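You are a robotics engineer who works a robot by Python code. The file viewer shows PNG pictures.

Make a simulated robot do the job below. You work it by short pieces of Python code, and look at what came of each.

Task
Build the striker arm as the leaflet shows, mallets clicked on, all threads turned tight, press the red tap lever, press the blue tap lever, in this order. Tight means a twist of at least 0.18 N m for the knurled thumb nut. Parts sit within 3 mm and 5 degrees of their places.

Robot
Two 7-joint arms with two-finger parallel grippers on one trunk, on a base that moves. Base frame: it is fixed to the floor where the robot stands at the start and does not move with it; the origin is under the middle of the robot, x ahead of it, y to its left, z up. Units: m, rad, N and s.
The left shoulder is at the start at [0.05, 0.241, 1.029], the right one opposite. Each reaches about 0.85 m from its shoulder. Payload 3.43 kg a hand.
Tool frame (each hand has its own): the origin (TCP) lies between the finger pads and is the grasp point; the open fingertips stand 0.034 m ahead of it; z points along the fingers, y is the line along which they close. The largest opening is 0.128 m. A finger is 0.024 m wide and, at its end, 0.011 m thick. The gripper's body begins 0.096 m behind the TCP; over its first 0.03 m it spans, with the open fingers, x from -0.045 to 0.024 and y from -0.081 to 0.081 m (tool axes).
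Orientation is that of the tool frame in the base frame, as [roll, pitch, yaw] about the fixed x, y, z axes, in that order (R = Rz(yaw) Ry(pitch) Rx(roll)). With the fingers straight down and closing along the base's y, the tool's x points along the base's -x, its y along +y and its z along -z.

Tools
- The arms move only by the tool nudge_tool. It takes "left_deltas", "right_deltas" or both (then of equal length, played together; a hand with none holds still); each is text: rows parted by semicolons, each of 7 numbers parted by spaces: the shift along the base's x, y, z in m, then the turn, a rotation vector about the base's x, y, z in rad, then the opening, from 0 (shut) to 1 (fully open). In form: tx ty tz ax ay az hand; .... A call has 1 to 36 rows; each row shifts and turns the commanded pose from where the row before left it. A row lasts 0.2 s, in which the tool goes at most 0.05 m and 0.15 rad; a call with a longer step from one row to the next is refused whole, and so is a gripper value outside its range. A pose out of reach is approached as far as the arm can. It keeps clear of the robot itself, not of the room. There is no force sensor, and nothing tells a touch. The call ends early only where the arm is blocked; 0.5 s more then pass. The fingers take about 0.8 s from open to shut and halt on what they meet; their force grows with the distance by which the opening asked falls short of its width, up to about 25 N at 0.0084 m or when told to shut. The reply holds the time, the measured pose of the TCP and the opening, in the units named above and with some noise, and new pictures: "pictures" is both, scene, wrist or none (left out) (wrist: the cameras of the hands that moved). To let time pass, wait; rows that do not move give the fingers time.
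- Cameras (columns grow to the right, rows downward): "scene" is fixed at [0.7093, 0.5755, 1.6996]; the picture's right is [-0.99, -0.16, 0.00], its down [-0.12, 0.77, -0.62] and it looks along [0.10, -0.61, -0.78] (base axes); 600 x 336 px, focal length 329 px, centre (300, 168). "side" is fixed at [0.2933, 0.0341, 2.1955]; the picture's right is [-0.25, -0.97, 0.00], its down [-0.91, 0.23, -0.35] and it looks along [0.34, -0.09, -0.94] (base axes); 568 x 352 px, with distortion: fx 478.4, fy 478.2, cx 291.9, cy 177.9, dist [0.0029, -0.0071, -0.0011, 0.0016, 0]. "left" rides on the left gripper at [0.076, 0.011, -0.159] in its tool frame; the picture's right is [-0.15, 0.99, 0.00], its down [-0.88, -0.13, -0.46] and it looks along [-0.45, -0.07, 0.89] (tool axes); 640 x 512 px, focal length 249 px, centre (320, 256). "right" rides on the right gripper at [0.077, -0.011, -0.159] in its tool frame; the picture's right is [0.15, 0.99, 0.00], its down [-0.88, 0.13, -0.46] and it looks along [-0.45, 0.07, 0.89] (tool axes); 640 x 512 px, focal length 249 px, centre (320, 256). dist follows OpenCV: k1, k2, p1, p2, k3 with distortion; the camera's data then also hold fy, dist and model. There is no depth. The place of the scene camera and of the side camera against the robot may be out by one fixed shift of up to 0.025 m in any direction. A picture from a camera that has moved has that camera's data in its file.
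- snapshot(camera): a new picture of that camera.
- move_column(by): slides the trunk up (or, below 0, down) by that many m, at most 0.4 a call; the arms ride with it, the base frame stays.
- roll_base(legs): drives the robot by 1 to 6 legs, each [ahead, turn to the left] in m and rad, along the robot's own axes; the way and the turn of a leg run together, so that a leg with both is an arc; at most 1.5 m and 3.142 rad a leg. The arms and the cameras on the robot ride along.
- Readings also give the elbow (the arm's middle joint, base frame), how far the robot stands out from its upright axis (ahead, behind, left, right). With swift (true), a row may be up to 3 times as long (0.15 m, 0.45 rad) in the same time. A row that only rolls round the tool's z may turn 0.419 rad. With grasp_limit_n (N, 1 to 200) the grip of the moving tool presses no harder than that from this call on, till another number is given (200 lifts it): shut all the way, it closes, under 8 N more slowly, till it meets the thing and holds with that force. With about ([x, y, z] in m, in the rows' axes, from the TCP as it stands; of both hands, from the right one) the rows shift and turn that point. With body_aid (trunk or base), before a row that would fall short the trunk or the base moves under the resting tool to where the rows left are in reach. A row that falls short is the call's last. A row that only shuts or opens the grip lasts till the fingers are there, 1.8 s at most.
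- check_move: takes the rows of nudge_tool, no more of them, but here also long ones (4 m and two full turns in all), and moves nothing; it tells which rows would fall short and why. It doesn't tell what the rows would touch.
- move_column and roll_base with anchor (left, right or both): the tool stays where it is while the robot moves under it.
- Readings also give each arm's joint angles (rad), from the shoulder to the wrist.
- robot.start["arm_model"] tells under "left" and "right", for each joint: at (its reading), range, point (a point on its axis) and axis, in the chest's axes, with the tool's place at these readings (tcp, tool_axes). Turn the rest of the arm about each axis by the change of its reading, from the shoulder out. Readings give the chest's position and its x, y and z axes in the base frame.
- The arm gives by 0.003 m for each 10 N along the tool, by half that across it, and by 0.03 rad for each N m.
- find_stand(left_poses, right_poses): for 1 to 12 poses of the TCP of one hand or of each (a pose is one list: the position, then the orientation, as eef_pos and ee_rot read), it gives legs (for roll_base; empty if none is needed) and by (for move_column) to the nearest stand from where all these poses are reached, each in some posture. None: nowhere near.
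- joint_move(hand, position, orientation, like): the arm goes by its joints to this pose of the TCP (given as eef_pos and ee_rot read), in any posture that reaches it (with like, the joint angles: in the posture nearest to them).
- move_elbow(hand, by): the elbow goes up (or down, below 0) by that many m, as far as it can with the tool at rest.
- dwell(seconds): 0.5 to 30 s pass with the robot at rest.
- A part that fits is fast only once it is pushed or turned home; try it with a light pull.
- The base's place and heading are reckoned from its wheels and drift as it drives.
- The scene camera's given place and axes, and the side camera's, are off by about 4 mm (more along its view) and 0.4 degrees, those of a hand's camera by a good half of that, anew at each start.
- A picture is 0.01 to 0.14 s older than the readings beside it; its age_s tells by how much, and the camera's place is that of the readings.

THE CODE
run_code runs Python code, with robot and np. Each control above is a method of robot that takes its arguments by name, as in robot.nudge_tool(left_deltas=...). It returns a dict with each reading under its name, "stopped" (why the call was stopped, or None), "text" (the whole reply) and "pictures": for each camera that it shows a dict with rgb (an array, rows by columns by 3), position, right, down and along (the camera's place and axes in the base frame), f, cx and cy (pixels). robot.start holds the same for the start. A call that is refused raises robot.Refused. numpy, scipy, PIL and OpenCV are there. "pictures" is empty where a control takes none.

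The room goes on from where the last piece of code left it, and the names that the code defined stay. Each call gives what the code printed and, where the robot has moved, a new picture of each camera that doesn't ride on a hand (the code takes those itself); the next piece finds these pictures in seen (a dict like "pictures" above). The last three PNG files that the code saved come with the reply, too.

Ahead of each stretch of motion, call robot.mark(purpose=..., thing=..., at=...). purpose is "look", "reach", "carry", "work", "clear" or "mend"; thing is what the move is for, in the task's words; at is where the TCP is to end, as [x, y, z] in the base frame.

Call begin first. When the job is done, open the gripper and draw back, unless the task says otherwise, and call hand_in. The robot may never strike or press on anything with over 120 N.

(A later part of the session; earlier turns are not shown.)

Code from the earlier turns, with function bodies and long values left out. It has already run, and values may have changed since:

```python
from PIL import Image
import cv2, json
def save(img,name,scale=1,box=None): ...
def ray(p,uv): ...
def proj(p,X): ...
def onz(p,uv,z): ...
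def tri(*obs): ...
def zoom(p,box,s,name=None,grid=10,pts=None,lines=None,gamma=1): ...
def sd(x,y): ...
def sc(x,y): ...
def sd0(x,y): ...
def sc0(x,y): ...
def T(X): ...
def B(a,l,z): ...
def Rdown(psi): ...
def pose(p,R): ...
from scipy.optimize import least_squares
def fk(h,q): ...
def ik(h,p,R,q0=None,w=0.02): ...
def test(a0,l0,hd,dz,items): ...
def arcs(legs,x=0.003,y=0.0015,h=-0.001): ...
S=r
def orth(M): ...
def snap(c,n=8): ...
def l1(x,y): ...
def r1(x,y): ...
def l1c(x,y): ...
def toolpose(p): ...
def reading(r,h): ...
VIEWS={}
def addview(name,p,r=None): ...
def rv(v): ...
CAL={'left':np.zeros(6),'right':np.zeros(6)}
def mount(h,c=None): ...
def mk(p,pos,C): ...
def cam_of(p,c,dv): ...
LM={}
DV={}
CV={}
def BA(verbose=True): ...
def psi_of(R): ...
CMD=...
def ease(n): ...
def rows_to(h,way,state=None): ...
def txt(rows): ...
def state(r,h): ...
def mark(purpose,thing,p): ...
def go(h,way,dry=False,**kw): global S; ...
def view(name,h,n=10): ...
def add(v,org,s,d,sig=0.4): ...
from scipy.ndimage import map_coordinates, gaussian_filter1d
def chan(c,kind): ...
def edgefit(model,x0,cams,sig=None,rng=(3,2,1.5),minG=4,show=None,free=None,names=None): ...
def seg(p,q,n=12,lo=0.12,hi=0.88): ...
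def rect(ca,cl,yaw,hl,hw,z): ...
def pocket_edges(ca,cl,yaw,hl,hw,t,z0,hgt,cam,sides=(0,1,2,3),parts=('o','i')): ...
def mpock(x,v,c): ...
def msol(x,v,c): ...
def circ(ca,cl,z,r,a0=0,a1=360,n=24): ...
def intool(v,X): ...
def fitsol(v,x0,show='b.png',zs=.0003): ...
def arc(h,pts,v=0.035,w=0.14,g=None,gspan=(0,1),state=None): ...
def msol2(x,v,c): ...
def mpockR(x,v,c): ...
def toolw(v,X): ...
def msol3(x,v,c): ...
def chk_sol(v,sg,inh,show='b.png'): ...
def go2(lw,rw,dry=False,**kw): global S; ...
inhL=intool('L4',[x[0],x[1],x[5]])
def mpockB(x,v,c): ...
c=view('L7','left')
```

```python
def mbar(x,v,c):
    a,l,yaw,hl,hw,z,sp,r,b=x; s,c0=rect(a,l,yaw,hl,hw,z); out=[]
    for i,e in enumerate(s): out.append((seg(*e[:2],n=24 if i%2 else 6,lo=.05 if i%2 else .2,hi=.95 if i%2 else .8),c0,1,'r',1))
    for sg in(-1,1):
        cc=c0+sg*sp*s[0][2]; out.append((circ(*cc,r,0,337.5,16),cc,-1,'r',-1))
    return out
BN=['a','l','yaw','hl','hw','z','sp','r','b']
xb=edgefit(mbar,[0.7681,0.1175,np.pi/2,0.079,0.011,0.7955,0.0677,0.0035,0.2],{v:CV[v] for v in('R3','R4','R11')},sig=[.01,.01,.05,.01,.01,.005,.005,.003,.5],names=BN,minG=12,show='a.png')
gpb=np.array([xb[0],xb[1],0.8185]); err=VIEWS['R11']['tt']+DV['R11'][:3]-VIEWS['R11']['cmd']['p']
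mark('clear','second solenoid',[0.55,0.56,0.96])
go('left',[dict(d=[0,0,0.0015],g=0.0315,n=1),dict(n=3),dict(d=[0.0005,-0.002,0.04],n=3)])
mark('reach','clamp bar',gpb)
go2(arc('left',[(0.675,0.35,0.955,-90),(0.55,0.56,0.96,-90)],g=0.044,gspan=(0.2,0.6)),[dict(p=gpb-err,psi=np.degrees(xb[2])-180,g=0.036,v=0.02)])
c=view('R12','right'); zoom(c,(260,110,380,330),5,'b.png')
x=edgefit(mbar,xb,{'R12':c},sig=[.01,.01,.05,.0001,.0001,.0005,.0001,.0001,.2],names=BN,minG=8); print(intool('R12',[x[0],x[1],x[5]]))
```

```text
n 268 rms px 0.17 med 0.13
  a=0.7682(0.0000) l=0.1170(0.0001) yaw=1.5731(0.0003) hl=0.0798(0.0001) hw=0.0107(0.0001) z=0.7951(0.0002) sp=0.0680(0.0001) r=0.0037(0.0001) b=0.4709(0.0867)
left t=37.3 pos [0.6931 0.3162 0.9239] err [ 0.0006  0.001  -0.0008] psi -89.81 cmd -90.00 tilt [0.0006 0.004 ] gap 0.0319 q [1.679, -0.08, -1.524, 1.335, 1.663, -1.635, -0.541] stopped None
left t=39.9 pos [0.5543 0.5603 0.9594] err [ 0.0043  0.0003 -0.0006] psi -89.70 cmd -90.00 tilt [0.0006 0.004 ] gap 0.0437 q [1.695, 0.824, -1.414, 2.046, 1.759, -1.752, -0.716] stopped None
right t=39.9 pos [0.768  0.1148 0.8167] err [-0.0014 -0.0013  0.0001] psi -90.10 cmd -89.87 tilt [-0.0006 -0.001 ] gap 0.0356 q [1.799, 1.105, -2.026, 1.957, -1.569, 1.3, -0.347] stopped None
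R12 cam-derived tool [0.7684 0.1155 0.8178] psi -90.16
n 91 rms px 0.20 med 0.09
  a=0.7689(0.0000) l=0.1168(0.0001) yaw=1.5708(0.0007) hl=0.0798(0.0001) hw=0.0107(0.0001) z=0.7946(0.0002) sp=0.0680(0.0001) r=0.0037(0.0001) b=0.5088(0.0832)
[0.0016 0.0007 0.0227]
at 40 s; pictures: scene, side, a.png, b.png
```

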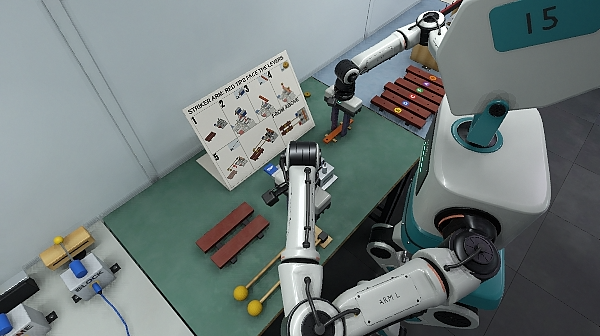

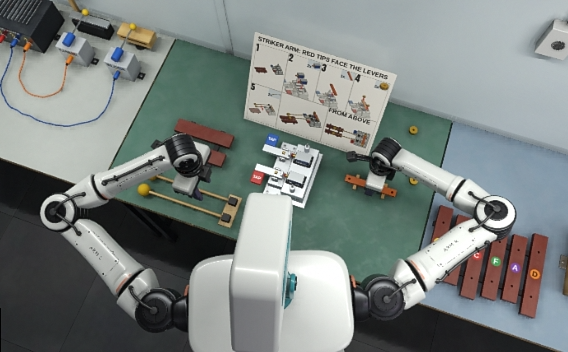

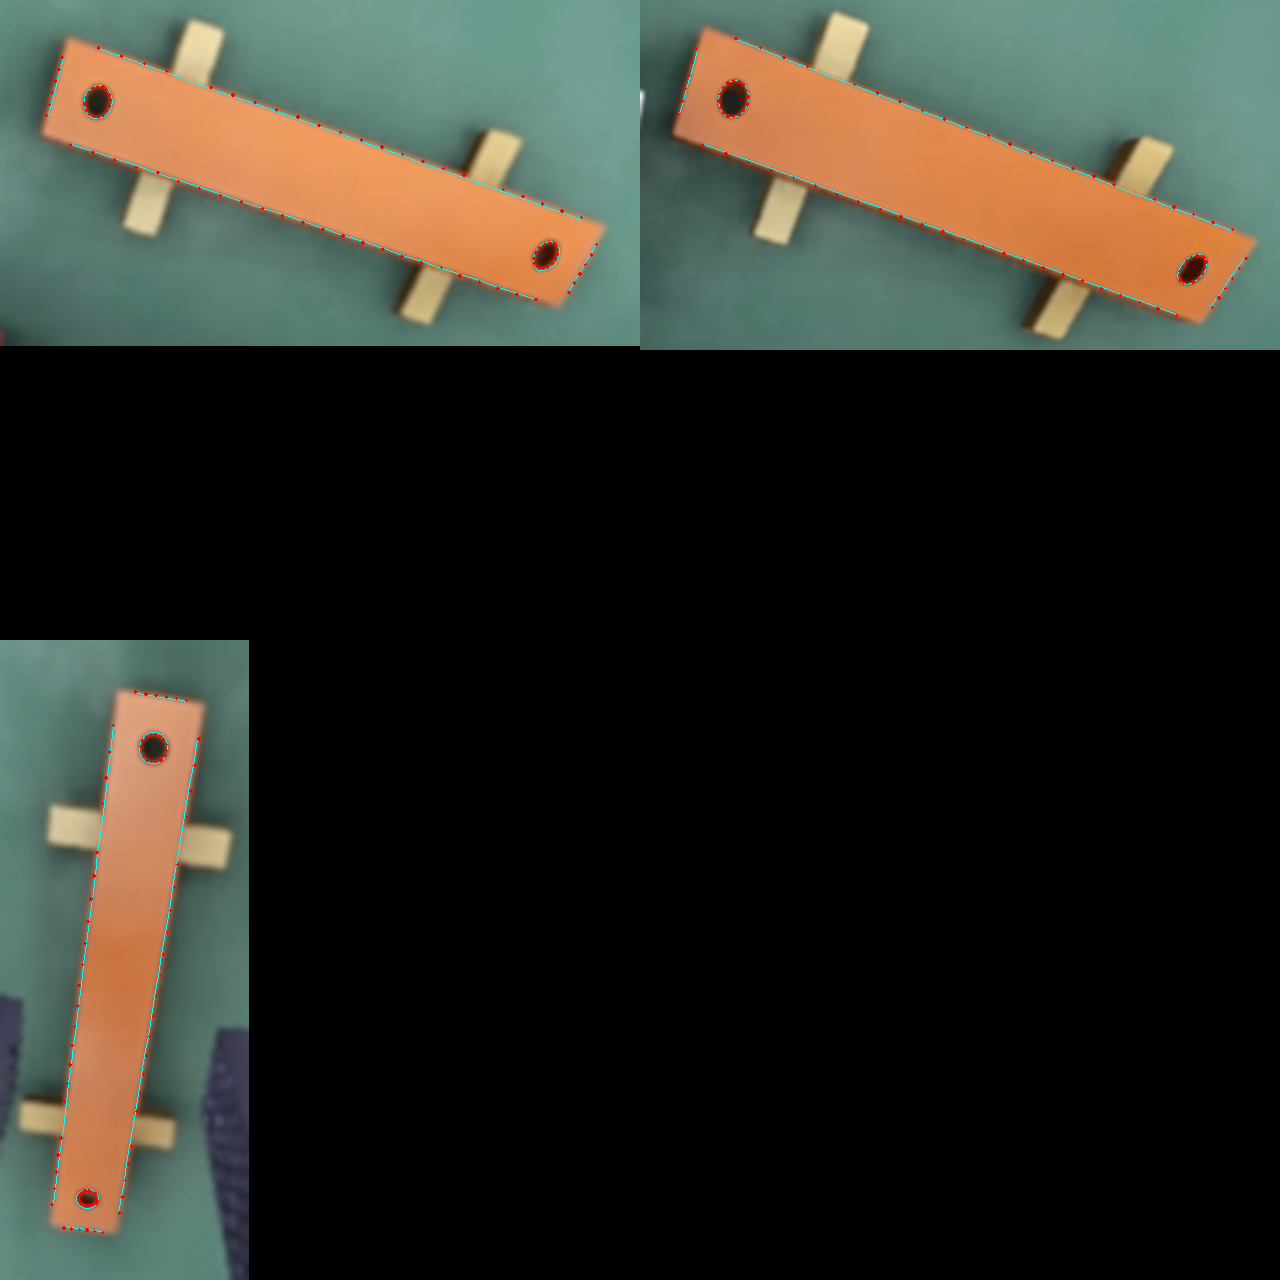

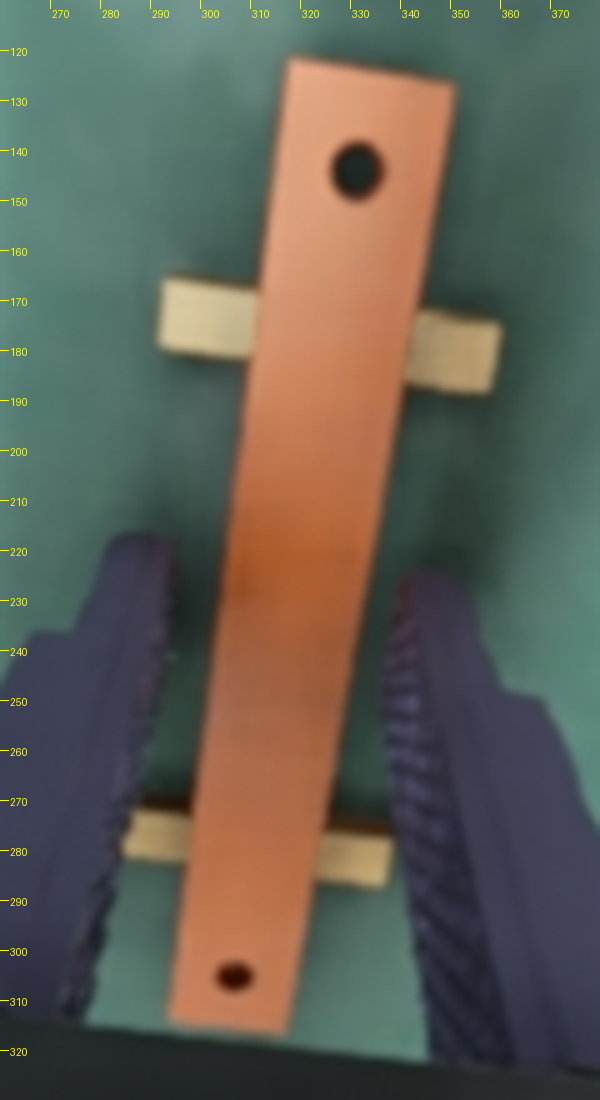

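```python
go('right',[dict(g=0.0165,n=1)])
c=view('R13','right')
x=edgefit(mbar,x,{'R13':c},sig=[.01,.01,.05,.0001,.0001,.0005,.0001,.0001,.2],names=BN,minG=8); inb=intool('R13',[x[0],x[1],x[5]]); print(inb,np.degrees(x[2])-180-psi_of(VIEWS['R13']['tR']))
if 0.019<S['right_finger_gap']<0.024:
    tg=np.array([0.7283+inb[0],0.3337,0.897])
    mark('carry','clamp bar',tg)
    go('right',arc('right',[(0.766,0.122,0.865,-84),(0.748,0.22,0.93,-38),(0.733,0.315,0.935,-4),(tg[0]+0.001,tg[1],0.924,0)]))
    c=view('R14','right')
    zoom(c,(220,100,420,330),5.5,'a.png',pts=proj(c,[LM[k] for k in('pegR','pegB','postN','postF','studN','studF')]))
```

```text
right t=40.8 pos [0.7679 0.1149 0.8167] err [-0.0015 -0.0012  0.0001] psi -90.10 cmd -89.87 tilt [-0.0006 -0.001 ] gap 0.0214 q [1.799, 1.103, -2.026, 1.957, -1.569, 1.302, -0.347] stopped None
R13 cam-derived tool [0.7684 0.1156 0.8179] psi -90.15
n 92 rms px 0.28 med 0.09
  a=0.7681(0.0000) l=0.1168(0.0001) yaw=1.5698(0.0007) hl=0.0798(0.0001) hw=0.0106(0.0001) z=0.7946(0.0002) sp=0.0680(0.0001) r=0.0037(0.0001) b=0.5720(0.0845)
[ 0.0016 -0.0001  0.0227] 0.06656330677779465
right t=44.1 pos [0.7304 0.3341 0.9253] err [-0.0004  0.0004  0.0013] psi -0.37 cmd -0.00 tilt [0.007  0.0025] gap 0.0214 q [1.85, 0.463, -1.765, 1.67, -1.335, 1.478, -1.569] stopped None
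R14 cam-derived tool [0.7304 0.3337 0.9253] psi -0.33
at 44 s; pictures: scene, side, a.png
```

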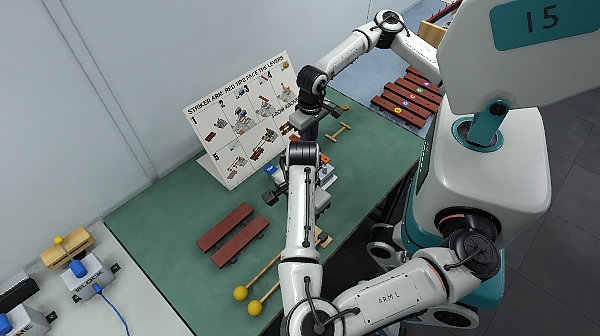

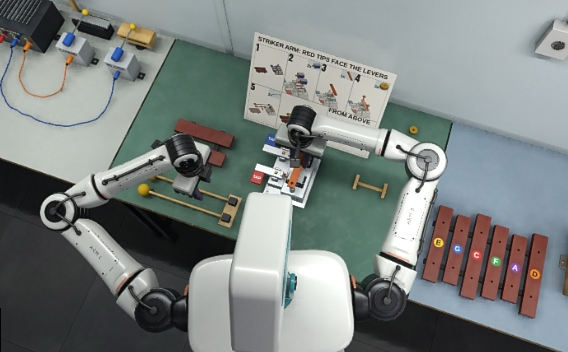

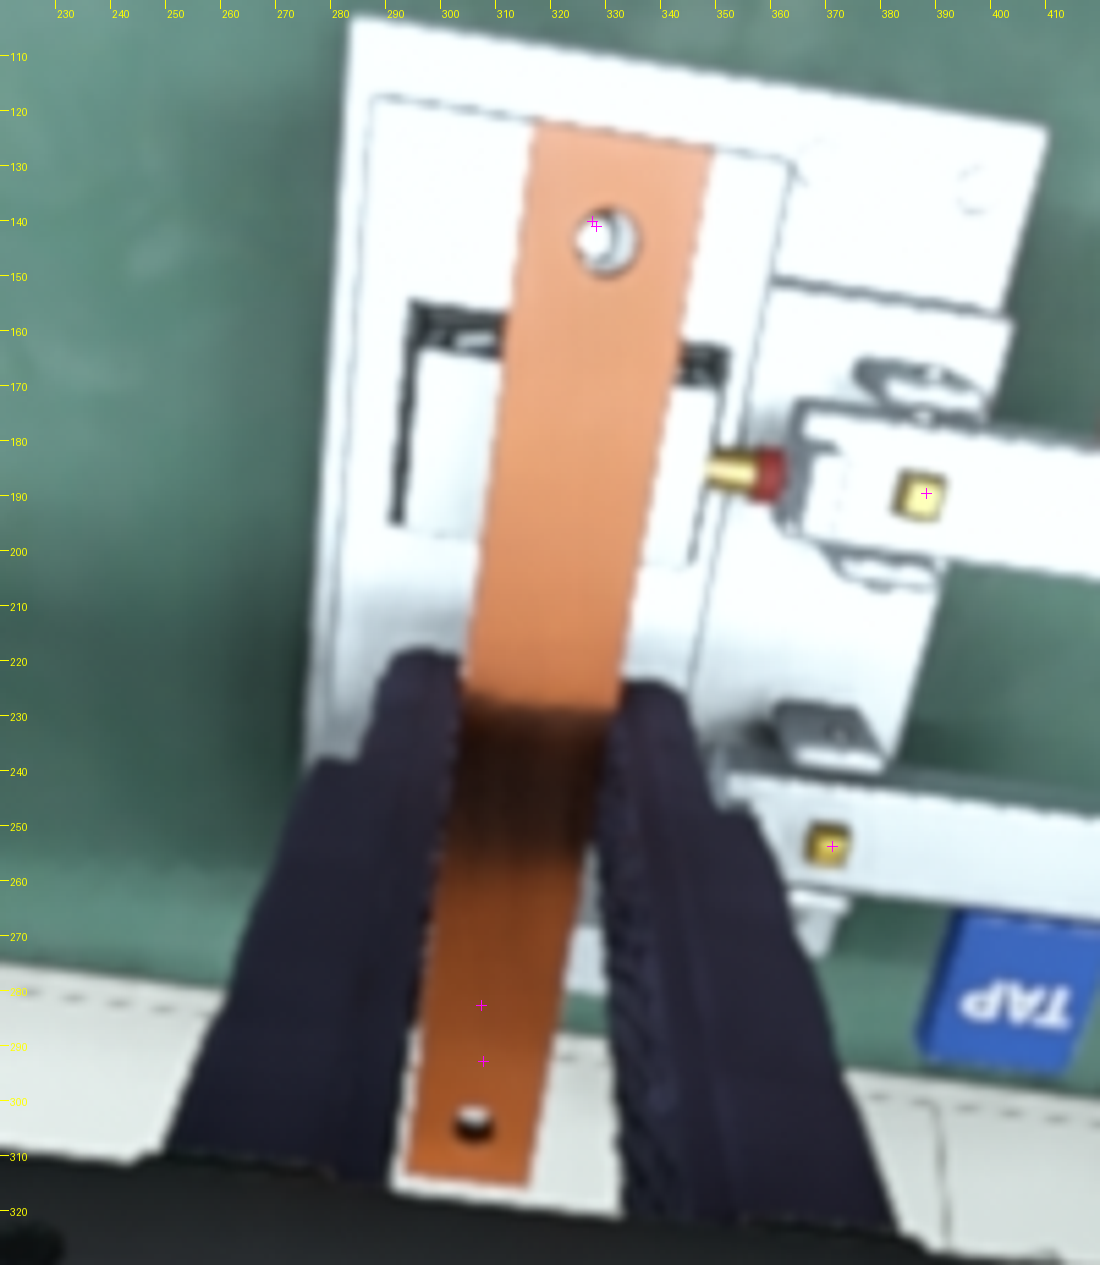

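```python
add('R14',(220,100),5.5,dict(pegR=(924,499),pegB=(831,849)),0.35)
add('R14',(220,100),5.5,dict(plate_c2=(351,15),plate_c1=(1049,129),blk_c=(371,95)),0.6)
BA(False); print(DV['R14'],VIEWS['R14']['tt']+DV['R14'][:3]-VIEWS['R14']['cmd']['p'])
c=CV['R14']
print('hole px now vs grasp',proj(c,toolw('R14',inb+[0.068,0,0])),proj(c,toolw('R14',inb+[-0.068,0,0])),(220+606/5.5,100+242/5.5),(220+474/5.5,100+1124/5.5))
hN=toolw('R14',inb+[0.068,0.0001,0.004]);hF=toolw('R14',inb+[-0.068,-0.0001,0.004])
print(hN,LM['studN'],LM['postN']);print(hF,LM['studF'],LM['postF'])
zoom(c,(315,130,345,160),30,'a.png',grid=5,gamma=2,lines=[proj(c,circ(*LM['studN'],0.0025)),proj(c,circ(*toolw('R14',inb+[0.068,0,0]),0.0036))])
```

```text
cal [-0.0008  0.002   0.0038 -0.0026  0.0006 -0.0039] [0.0004 0.0006 0.001  0.0018 0.0015 0.0014] 
    [ 0.0015 -0.0005 -0.001  -0.0013  0.0048  0.0034] [0.0003 0.0005 0.001  0.0014 0.0014 0.0013] 
shift [ 0.0043 -0.0051 -0.0129  0.0018] finger [ 0.0006 -0.0001 -0.0007] cost 71.40039488797457 287
[-0.0008 -0.      0.0004 -0.      0.0002 -0.0001] [-0.0013  0.0002  0.0017]
hole px now vs grasp [330.5865 144.4355] [305.9955 305.3652] (330.1818181818182, 144.0) (306.1818181818182, 304.3636363636364)
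[0.6602 0.3345 0.8986] [0.6602 0.3334 0.8855] [0.6604 0.3336 0.867 ]
[0.7961 0.3334 0.8994] [0.7952 0.3344 0.8862] [0.7966 0.3337 0.8669]
at 44 s; pictures: a.png
```

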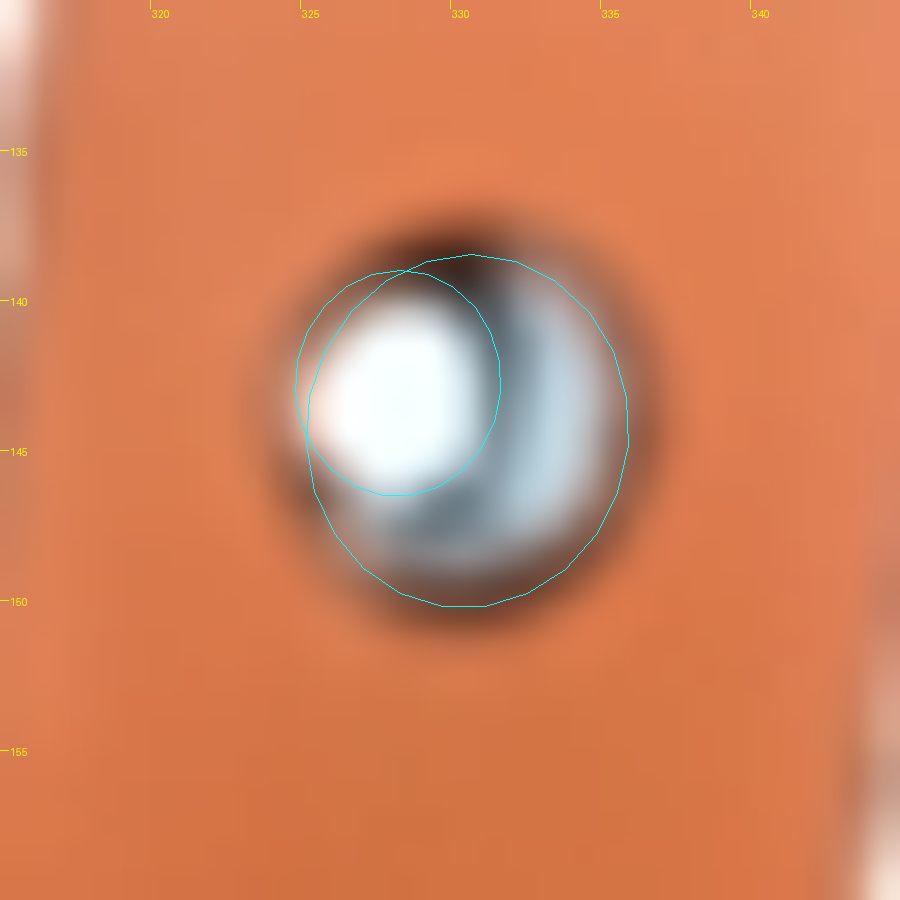

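```python
def relocal(v,d):
    """refine this view's tool pose from known landmarks only"""
    p=VIEWS[v]; ks=list(d); X=np.array([LM[k] for k in ks]); U=np.array([d[k] for k in ks])
    f=lambda dv: np.r_[((np.atleast_2d(proj(cam_of(p,CAL[p['cam']],dv),X))-U)/0.3).ravel(),dv/np.array([.0007]*3+[.001]*3)]
    s=least_squares(f,np.zeros(6),x_scale=1e-3,loss='soft_l1'); DV[v]=s.x; CV[v]=cam_of(p,CAL[p['cam']],s.x); print('dv',s.x,'res',s.fun[:-6]*0.3); return CV[v]
def track(v0,v1,keys,r=7):
    """landmark patches from view v0, warped via their horizontal plane, matched in v1"""
    out={}; c0,c1=CV[v0],CV[v1]
    for k in keys:
        X=LM[k]; u1=proj(c1,X); off=np.arange(-r,r+.01,.5); gx,gy=np.meshgrid(off,off)
        corners=np.float32([u1+o for o in([-r,-r],[r,-r],[r,r],[-r,r])]); H=cv2.getPerspectiveTransform(corners,np.float32([proj(c0,onz(c1,q,X[2])) for q in corners]))
        pts=np.c_[u1[0]+gx.ravel(),u1[1]+gy.ravel()]; q=cv2.perspectiveTransform(pts[None].astype(np.float32),H)[0]-.5
        samp=lambda im,q: np.concatenate([map_coordinates(im[...,i].astype(float),[q[:,1],q[:,0]],order=1) for i in range(3)])
        t=samp(c0['rgb'],q); t=(t-t.mean())/t.std()
        def f(d):
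            s=samp(c1['rgb'],pts+d-.5); return (s-s.mean())/s.std()-t
        best=min(((np.sum(f(np.array([dx,dy]))**2),dx,dy) for dx in(-2,-1,0,1,2) for dy in(-2,-1,0,1,2)))
        s=least_squares(f,np.array(best[1:],float)+.01,diff_step=None,x_scale=1,jac='3-point'); 
        if np.mean(s.fun**2)<0.5: out[k]=u1+s.x
        else: print('lost',k,np.mean(s.fun**2))
    return out
go('right',[dict(d=[0.0001,-0.0003,-0.008],dpsi=0.5,n=3)])
c=view('R15','right'); c=relocal('R15',track('R14','R15',['pegR','pegB','plate_c1','plate_c2','blue']))
hN=toolw('R15',inb+[0.068,0.0001,0.004]);hF=toolw('R15',inb+[-0.068,-0.0001,0.004])
print(hN-[0.6603,0.3335,0.886],hF-[0.7963,0.3338,0.886])
zoom(c,(315,130,345,160),30,'a.png',grid=5,gamma=2,lines=[proj(c,circ(*LM['studN'],0.0025)),proj(c,circ(*toolw('R15',inb+[0.068,0,0]),0.0036))])
```

```text
right t=45.0 pos [0.7301 0.3327 0.918 ] err [-0.0008 -0.0007  0.002 ] psi 0.20 cmd 0.50 tilt [0.001  0.0016] gap 0.0214 q [1.834, 0.459, -1.77, 1.665, -1.344, 1.471, -1.58] stopped None
R15 cam-derived tool [0.7302 0.334  0.9186] psi 0.11
dv [-0.0002  0.     -0.0005 -0.0001  0.0001 -0.0002] res [ 0.0722  0.0459  0.007  -0.0228 -0.0816  0.1042  0.0704 -0.1088 -0.0773 -0.1082]
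[ 0.0001 -0.0003  0.0051] [ 0.0001 -0.0004  0.0052]
at 45 s; pictures: scene, side, a.png
```

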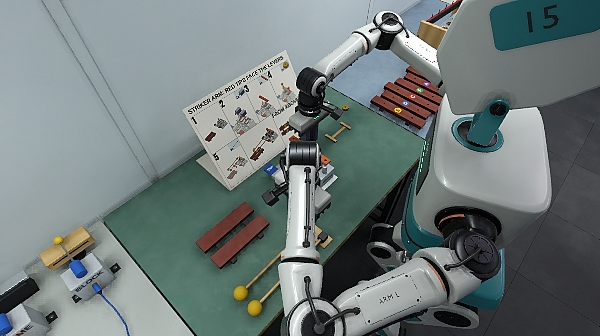

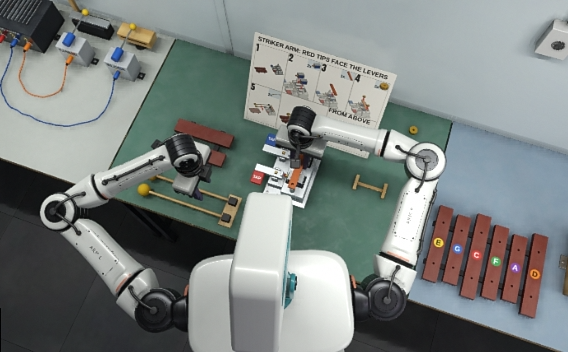

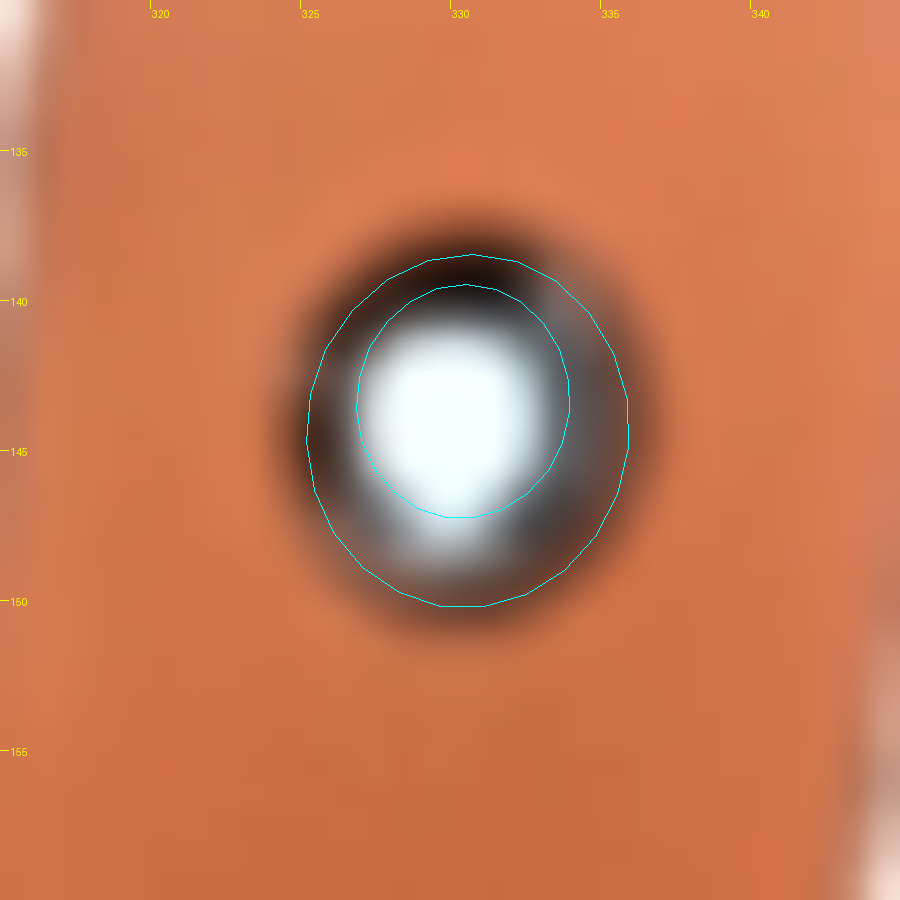

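```python
go('right',[dict(d=[0.0,0.0002,-0.012],n=3)])
c=view('R16','right'); c=relocal('R16',track('R15','R16',['pegR','pegB','plate_c1','plate_c2','blue']))
x=edgefit(mbar,[*toolw('R16',inb)[:2],0,*xb[3:5],toolw('R16',inb)[2],*xb[6:]],{'R16':c},sig=[.01,.01,.05,.0001,.0001,.003,.0001,.0001,.2],names=BN,minG=8) if False else None
a=zoom(c,(300,115,360,175),10,pts=proj(c,[LM['studN'],toolw('R16',inb+[0.068,0,0])])); b=zoom(c,(275,270,335,330),10,gamma=0.7,pts=proj(c,[LM['studF'],toolw('R16',inb+[-0.068,0,0])]))
Image.fromarray(np.hstack([np.array(a),np.array(b)])).save('a.png'); print(toolw('R16',inb))
```

```text
right t=46.1 pos [0.7297 0.333  0.9049] err [-0.0013 -0.0006  0.0009] psi 0.20 cmd 0.50 tilt [ 0.001  -0.0006] gap 0.0214 q [1.812, 0.459, -1.782, 1.67, -1.365, 1.45, -1.574] stopped None
R16 cam-derived tool [0.7303 0.3341 0.9044] psi 0.08
dv [ 0.0001 -0.      0.0001  0.0001  0.0002 -0.0003] res [-0.0369  0.0641 -0.045   0.1026  0.0987 -0.0861  0.1011 -0.0441 -0.1346 -0.0161]
[0.7285 0.3335 0.8821]
at 46 s; pictures: scene, side, a.png
```

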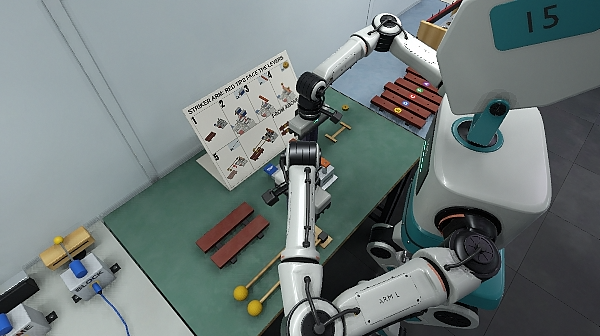

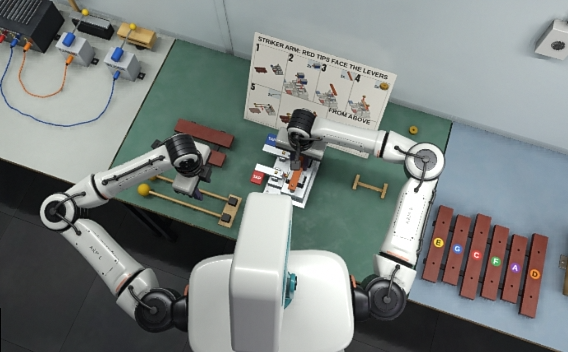

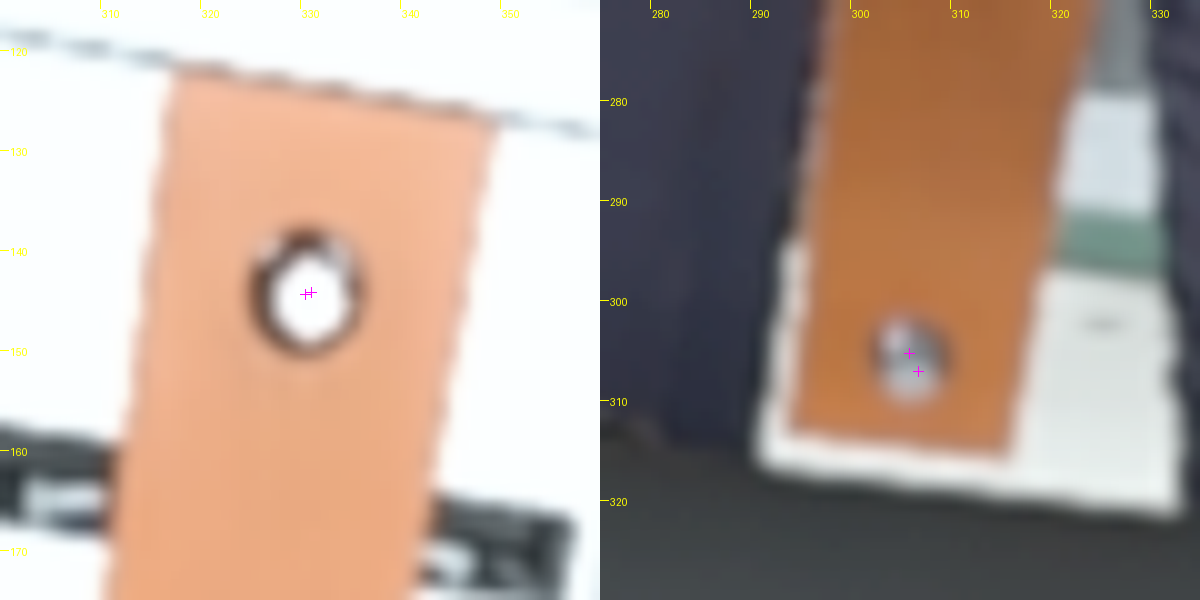

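```python
go('right',[dict(d=[0.0,0.0001,-0.0098],n=3)])
c=view('R17','right'); c=relocal('R17',track('R16','R17',['pegR','pegB','plate_c1','plate_c2','blue']))
print(toolw('R17',inb))
zoom(c,(260,100,400,330),5.5,'a.png',pts=proj(c,[LM['studN'],toolw('R17',inb+[0.068,0,0]),LM['studF'],toolw('R17',inb+[-0.068,0,0])]))
def mnut(x,v,c):
    a,l,z,R,r,b=x; cc=np.array([a,l,z])
    return [(circ(a,l,z,R,0,350,36),cc,1,'r',1),(circ(a,l,z,r,0,330,12),cc,-1,'r',-1)]
NN=['a','l','z','R','r','b']
xn1=edgefit(mnut,[*LM['nut1'],0.0135,0.003,0.3],{v:CV[v] for v in('R1','R3')},sig=[.01,.01,.01,.01,.003,.3],names=NN,minG=8,show='b.png')
xn2=edgefit(mnut,[*LM['nut2'],0.0135,0.003,0.3],{v:CV[v] for v in('R11','L1')},sig=[.01,.01,.01,.01,.003,.3],names=NN,minG=8)
cc=CV['R3']; zoom(cc,(560,40,640,100),12,'c.png',lines=[proj(cc,circ(*xn1[:2],z,xn1[3])) for z in(xn1[2],xn1[2]-0.012)])
```

```text
right t=46.8 pos [0.7296 0.3333 0.897 ] err [-0.0013 -0.0004  0.0028] psi 0.20 cmd 0.50 tilt [0.003  0.0016] gap 0.0214 q [1.798, 0.461, -1.789, 1.672, -1.379, 1.438, -1.573] stopped None
R17 cam-derived tool [0.7317 0.3343 0.898 ] psi 0.07
dv [-0.0004 -0.0002 -0.0002 -0.0001  0.0002  0.    ] res [ 0.0388  0.0931  0.0104 -0.006  -0.0224 -0.0157 -0.0148 -0.0463 -0.046  -0.1258]
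[0.7288 0.3336 0.8746]
n 96 rms px 0.14 med 0.11
  a=0.8294(0.0001) l=-0.0032(0.0002) z=0.7948(0.0003) R=0.0130(0.0001) r=0.0030(0.0001) b=0.1928(0.0807)
n 96 rms px 0.23 med 0.15
  a=0.9961(0.0007) l=0.0394(0.0005) z=0.7941(0.0007) R=0.0133(0.0002) r=0.0026(0.0002) b=-0.0511(0.1115)
at 47 s; pictures: scene, side, a.png, b.png, c.png
```

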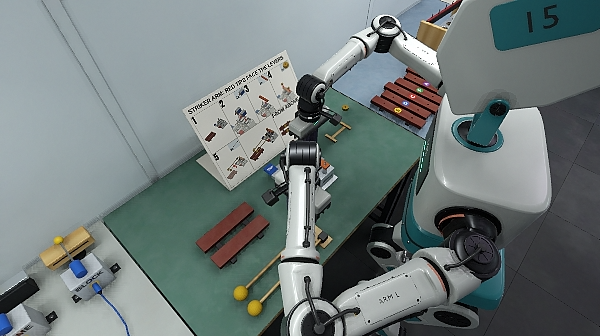

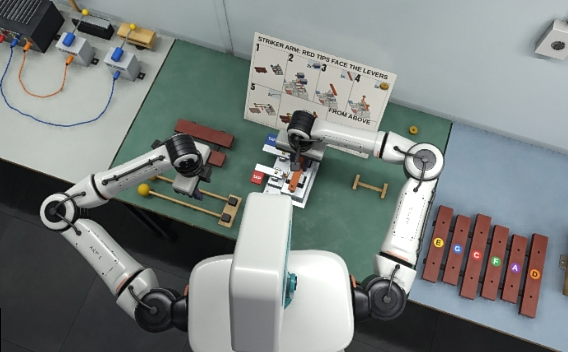

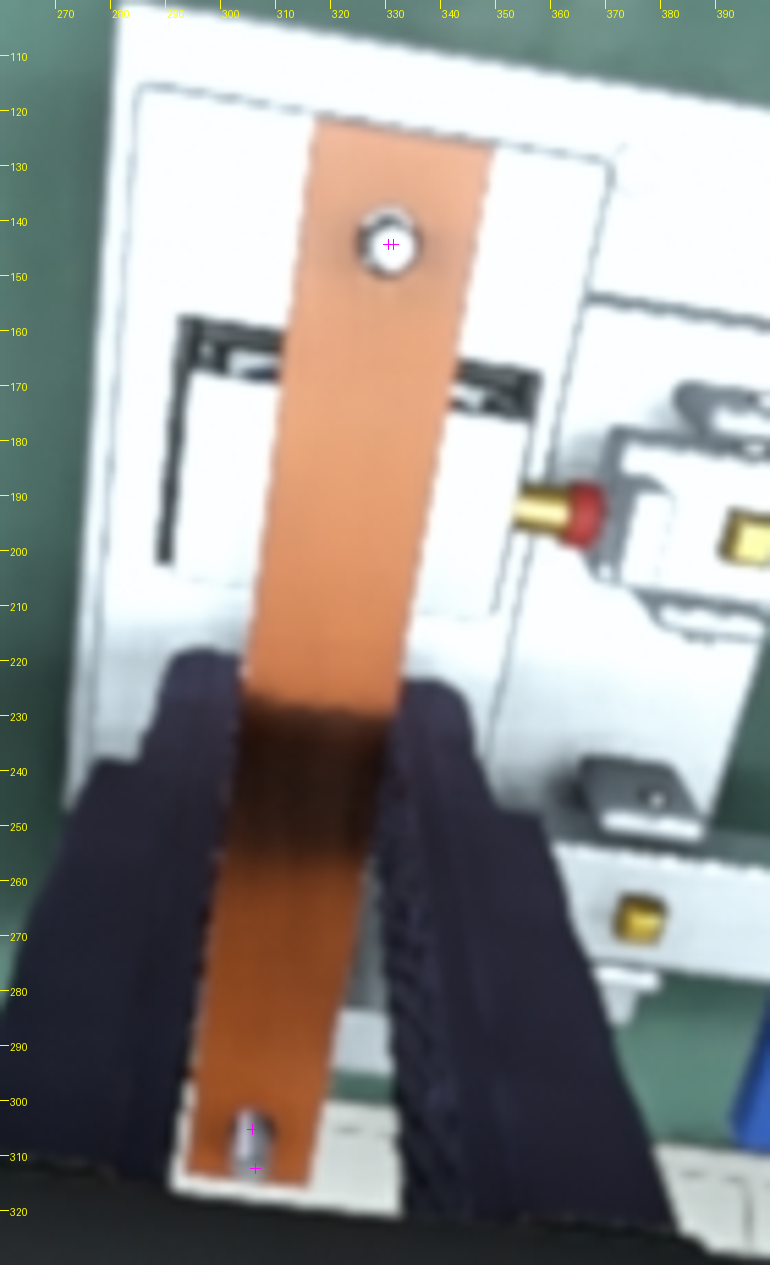

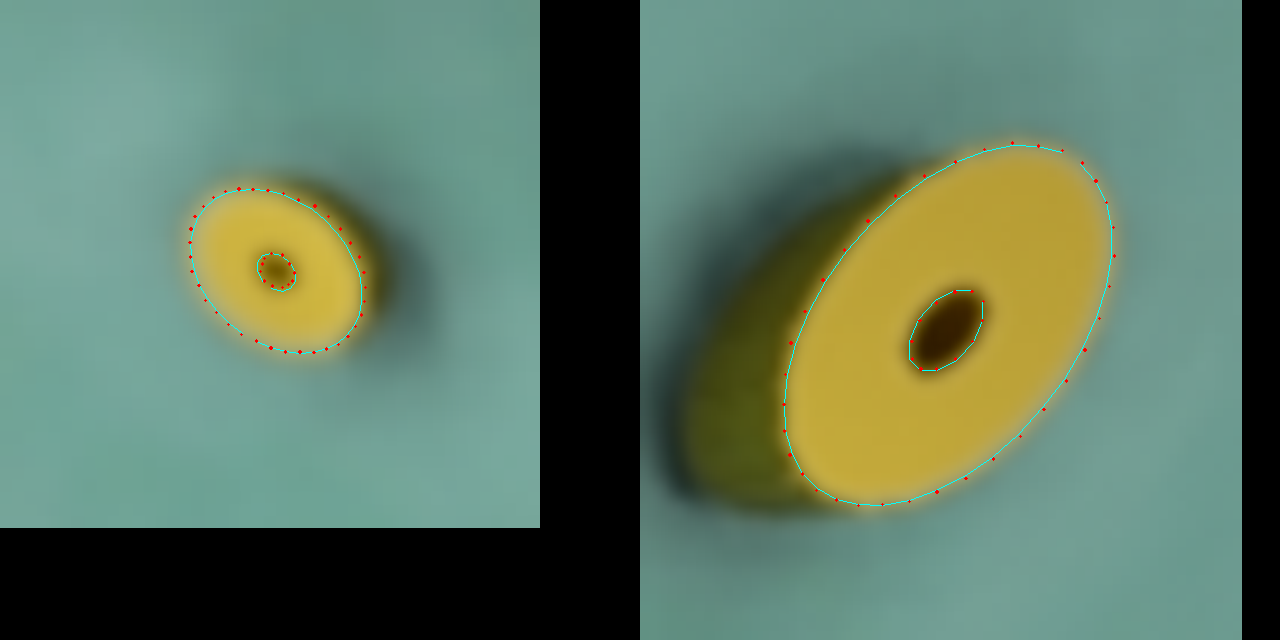

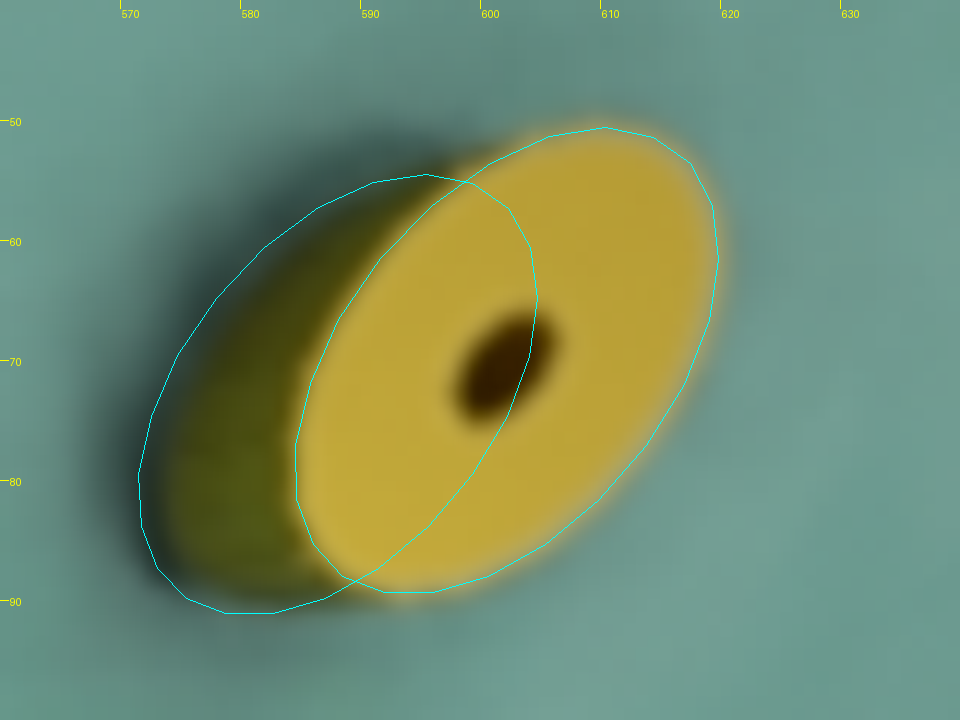

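```python
print('wall foot',[onz(CV['R11'],uv,0.78) for uv in((1160/2,522/2),(1030/2,697/2))],[onz(CV['R1'],uv,0.78) for uv in((200/2,530/2),(0,465/2))])
mark('clear','clamp bar',CMD['right']['p']+[0,0,0.04])
go('right',[dict(d=[0,0,0.0015],g=0.038,n=1,gnow=True),dict(n=2),dict(d=[0,0,0.035],n=2)])
view('R18','right')
mark('reach','thumb nut',[0.8294,-0.0035,0.817])
go('right',arc('right',[(0.745,0.27,0.945,4),(0.81,0.05,0.915,17),(0.8304,-0.004,0.868,20)],g=0.042,gspan=(0,0.3)))
c=view('R19','right'); zoom(c,(270,150,370,260),10,'a.png',pts=proj(c,LM['nut1']))
zoom(CV['R18'],(220,100,420,330),5.5,'b.png')
```

```text
wall foot [array([1.0834, 0.104 , 0.78  ]), array([ 1.0791, -0.0412,  0.78  ])] [array([ 1.0639, -0.0709,  0.78  ]), array([ 1.0878, -0.2648,  0.78  ])]
right t=48.2 pos [0.7295 0.3326 0.9321] err [-0.0015 -0.0011  0.0014] psi 0.32 cmd 0.50 tilt [0.001  0.0016] gap 0.0384 q [1.85, 0.466, -1.745, 1.665, -1.328, 1.501, -1.585] stopped None
R18 cam-derived tool [0.7299 0.333  0.9324] psi 0.25
right t=51.1 pos [ 0.8282 -0.0043  0.8704] err [-0.0022 -0.0003  0.0024] psi 19.68 cmd 20.00 tilt [-0.0002  0.0006] gap 0.0417 q [1.789, 1.34, -1.84, 1.735, -1.531, 1.508, -2.705] stopped None
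R19 cam-derived tool [ 0.8299 -0.0045  0.8712] psi 19.84
at 51 s; pictures: scene, side, a.png, b.png
```

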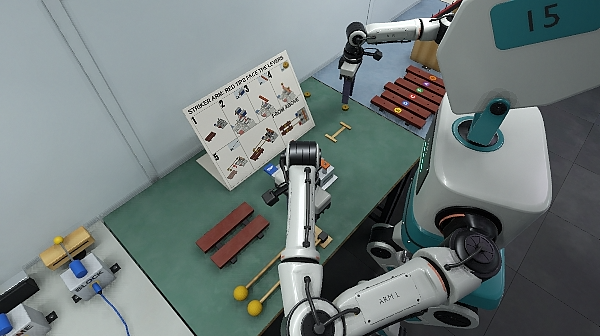

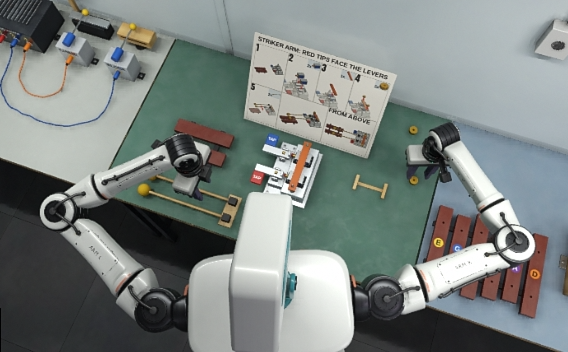

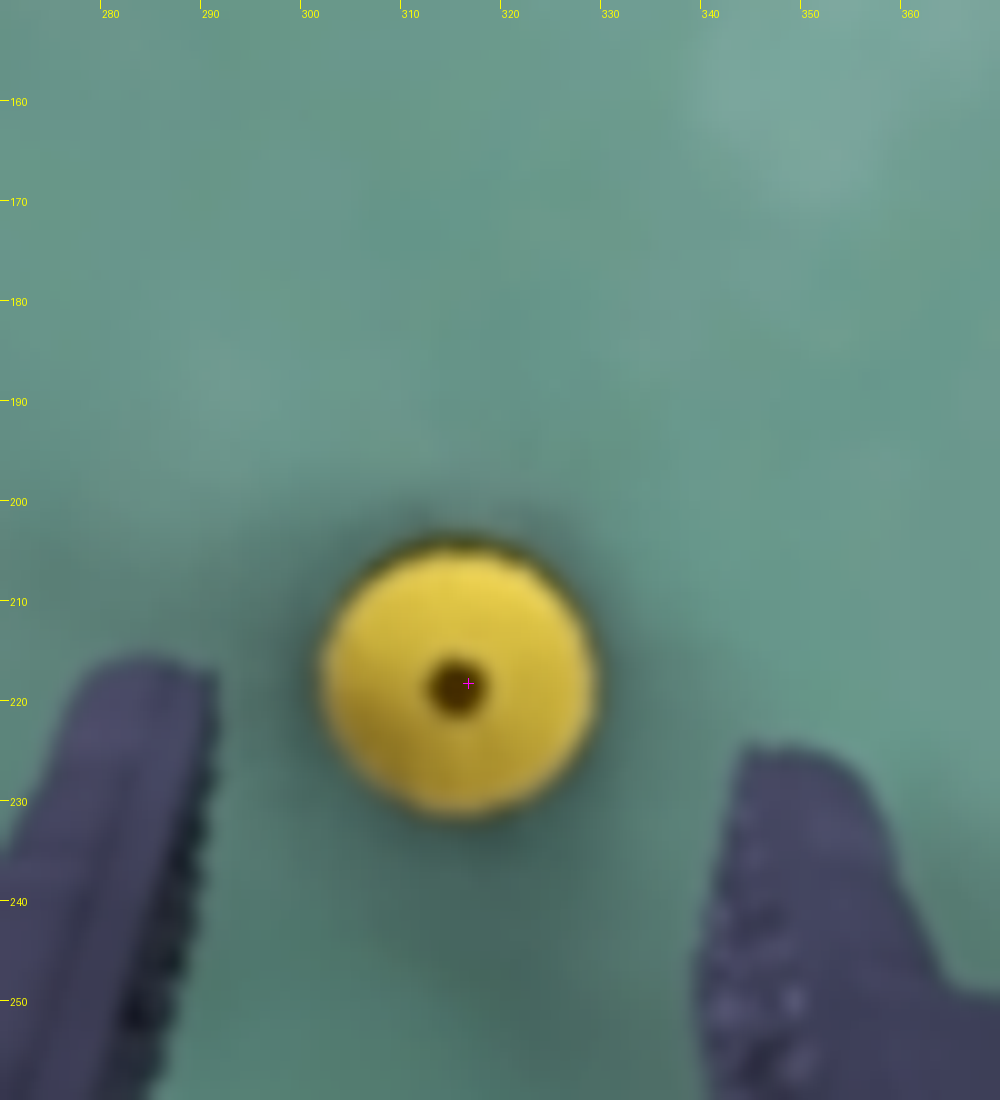

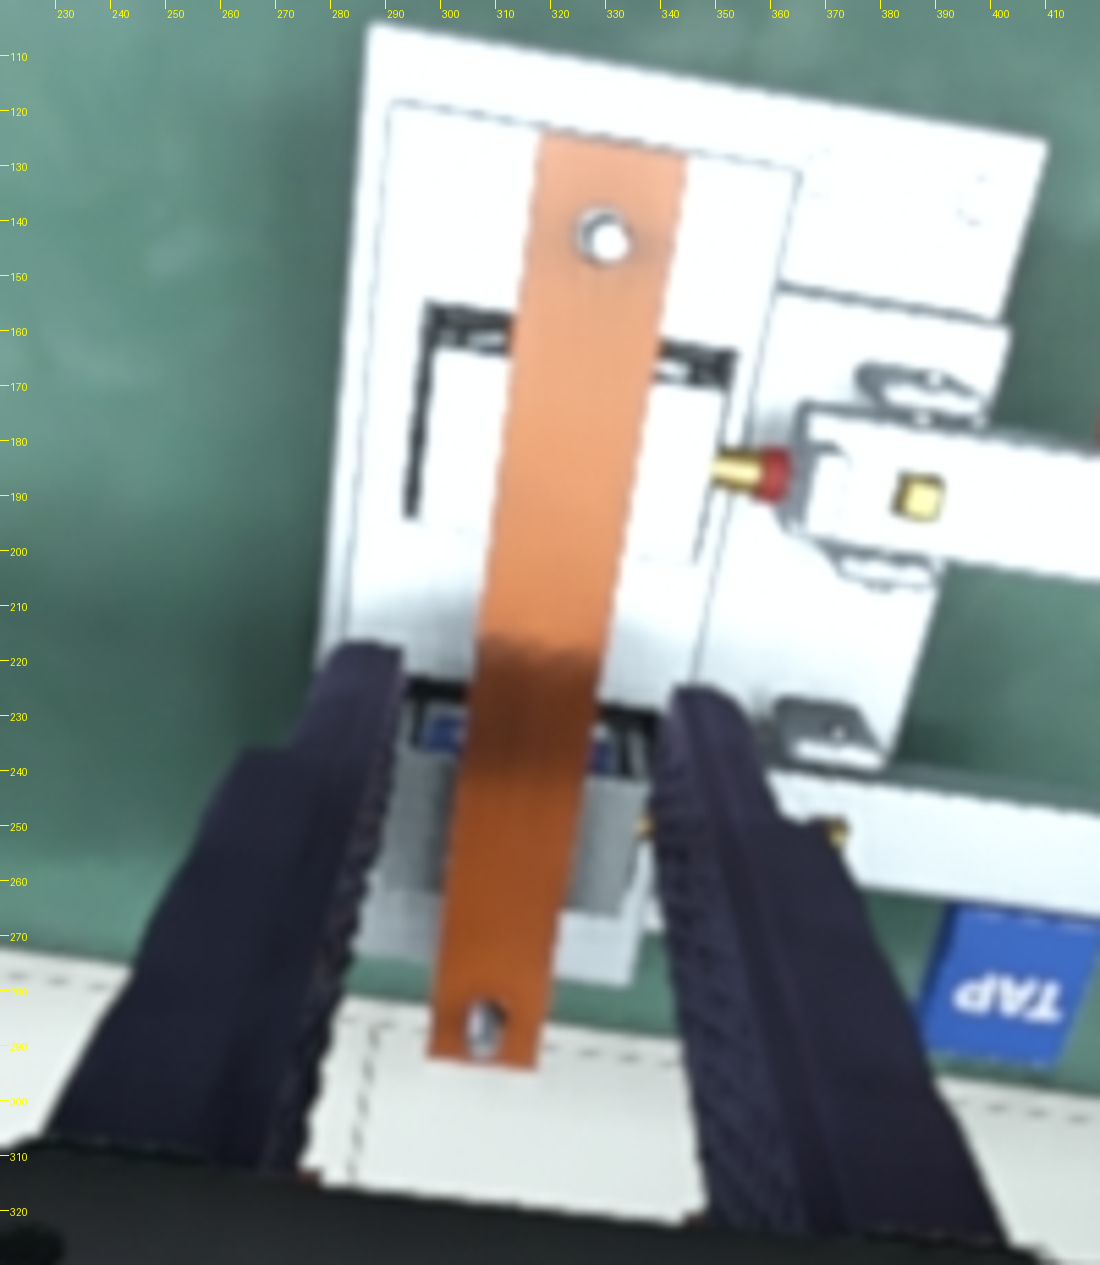

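```python
def medge(x,v,c):
    a,yaw,z,b=x; ls={'L1':(0.33,0.8),'R1':(0.1,0.75),'R2':(0.1,0.35),'R3':(0.3,0.6),'L2':(0.33,0.6),'R11':(-0.03,0.08),'R7':(0.1,0.45)}[v]
    l=np.linspace(*ls,30); return [(np.c_[a+yaw*(l-0.3),l,np.full(30,z)],np.array([a+0.05,l.mean(),z]),1,'g',1)]
xe=edgefit(medge,[0.478,0,0.78,0.2],{v:CV[v] for v in('L1','R1','R3','L2','R11','R7')},sig=[.02,.02,.02,.1],names=['a','yaw','z','b'],rng=(7,3,2),minG=8,show='a.png')
def fitnut(v,X,zs=0.0005,show='b.png',arcs=None,R=0.0131):
    def m(x,v,c):
        a,l,z,R,r,b=x; cc=np.array([a,l,z]); ps=psi_of(VIEWS[v]['tR'])
        out=[(circ(a,l,z,R,ps+a0,ps+a1,max(4,int((a1-a0)/8))),cc,1,'ye',1) for a0,a1 in (arcs or [(0,352)])]
        return out+[(circ(a,l,z,r,0,330,12),cc,-1,'ye',-1)]
    x=edgefit(m,[*X,R,0.003,0.2],{v:CV[v]},sig=[.01,.01,zs,.0002,.0005,.2],names=NN,minG=4,show=show)
    print('nut in tool',intool(v,x[:3])); return x
x=fitnut('R19',[0.8294,-0.0045,0.794])
```

```text
n 156 rms px 0.28 med 0.20
  a=0.4786(0.0002) yaw=-0.0004(0.0003) z=0.7782(0.0001) b=0.0967(0.1119)
n 56 rms px 0.20 med 0.18
  a=0.8302(0.0002) l=-0.0045(0.0001) z=0.7940(0.0005) R=0.0131(0.0001) r=0.0025(0.0002) b=0.2236(0.1424)
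nut in tool [-0.001  -0.0005  0.0768]
at 51 s; pictures: a.png, b.png
```

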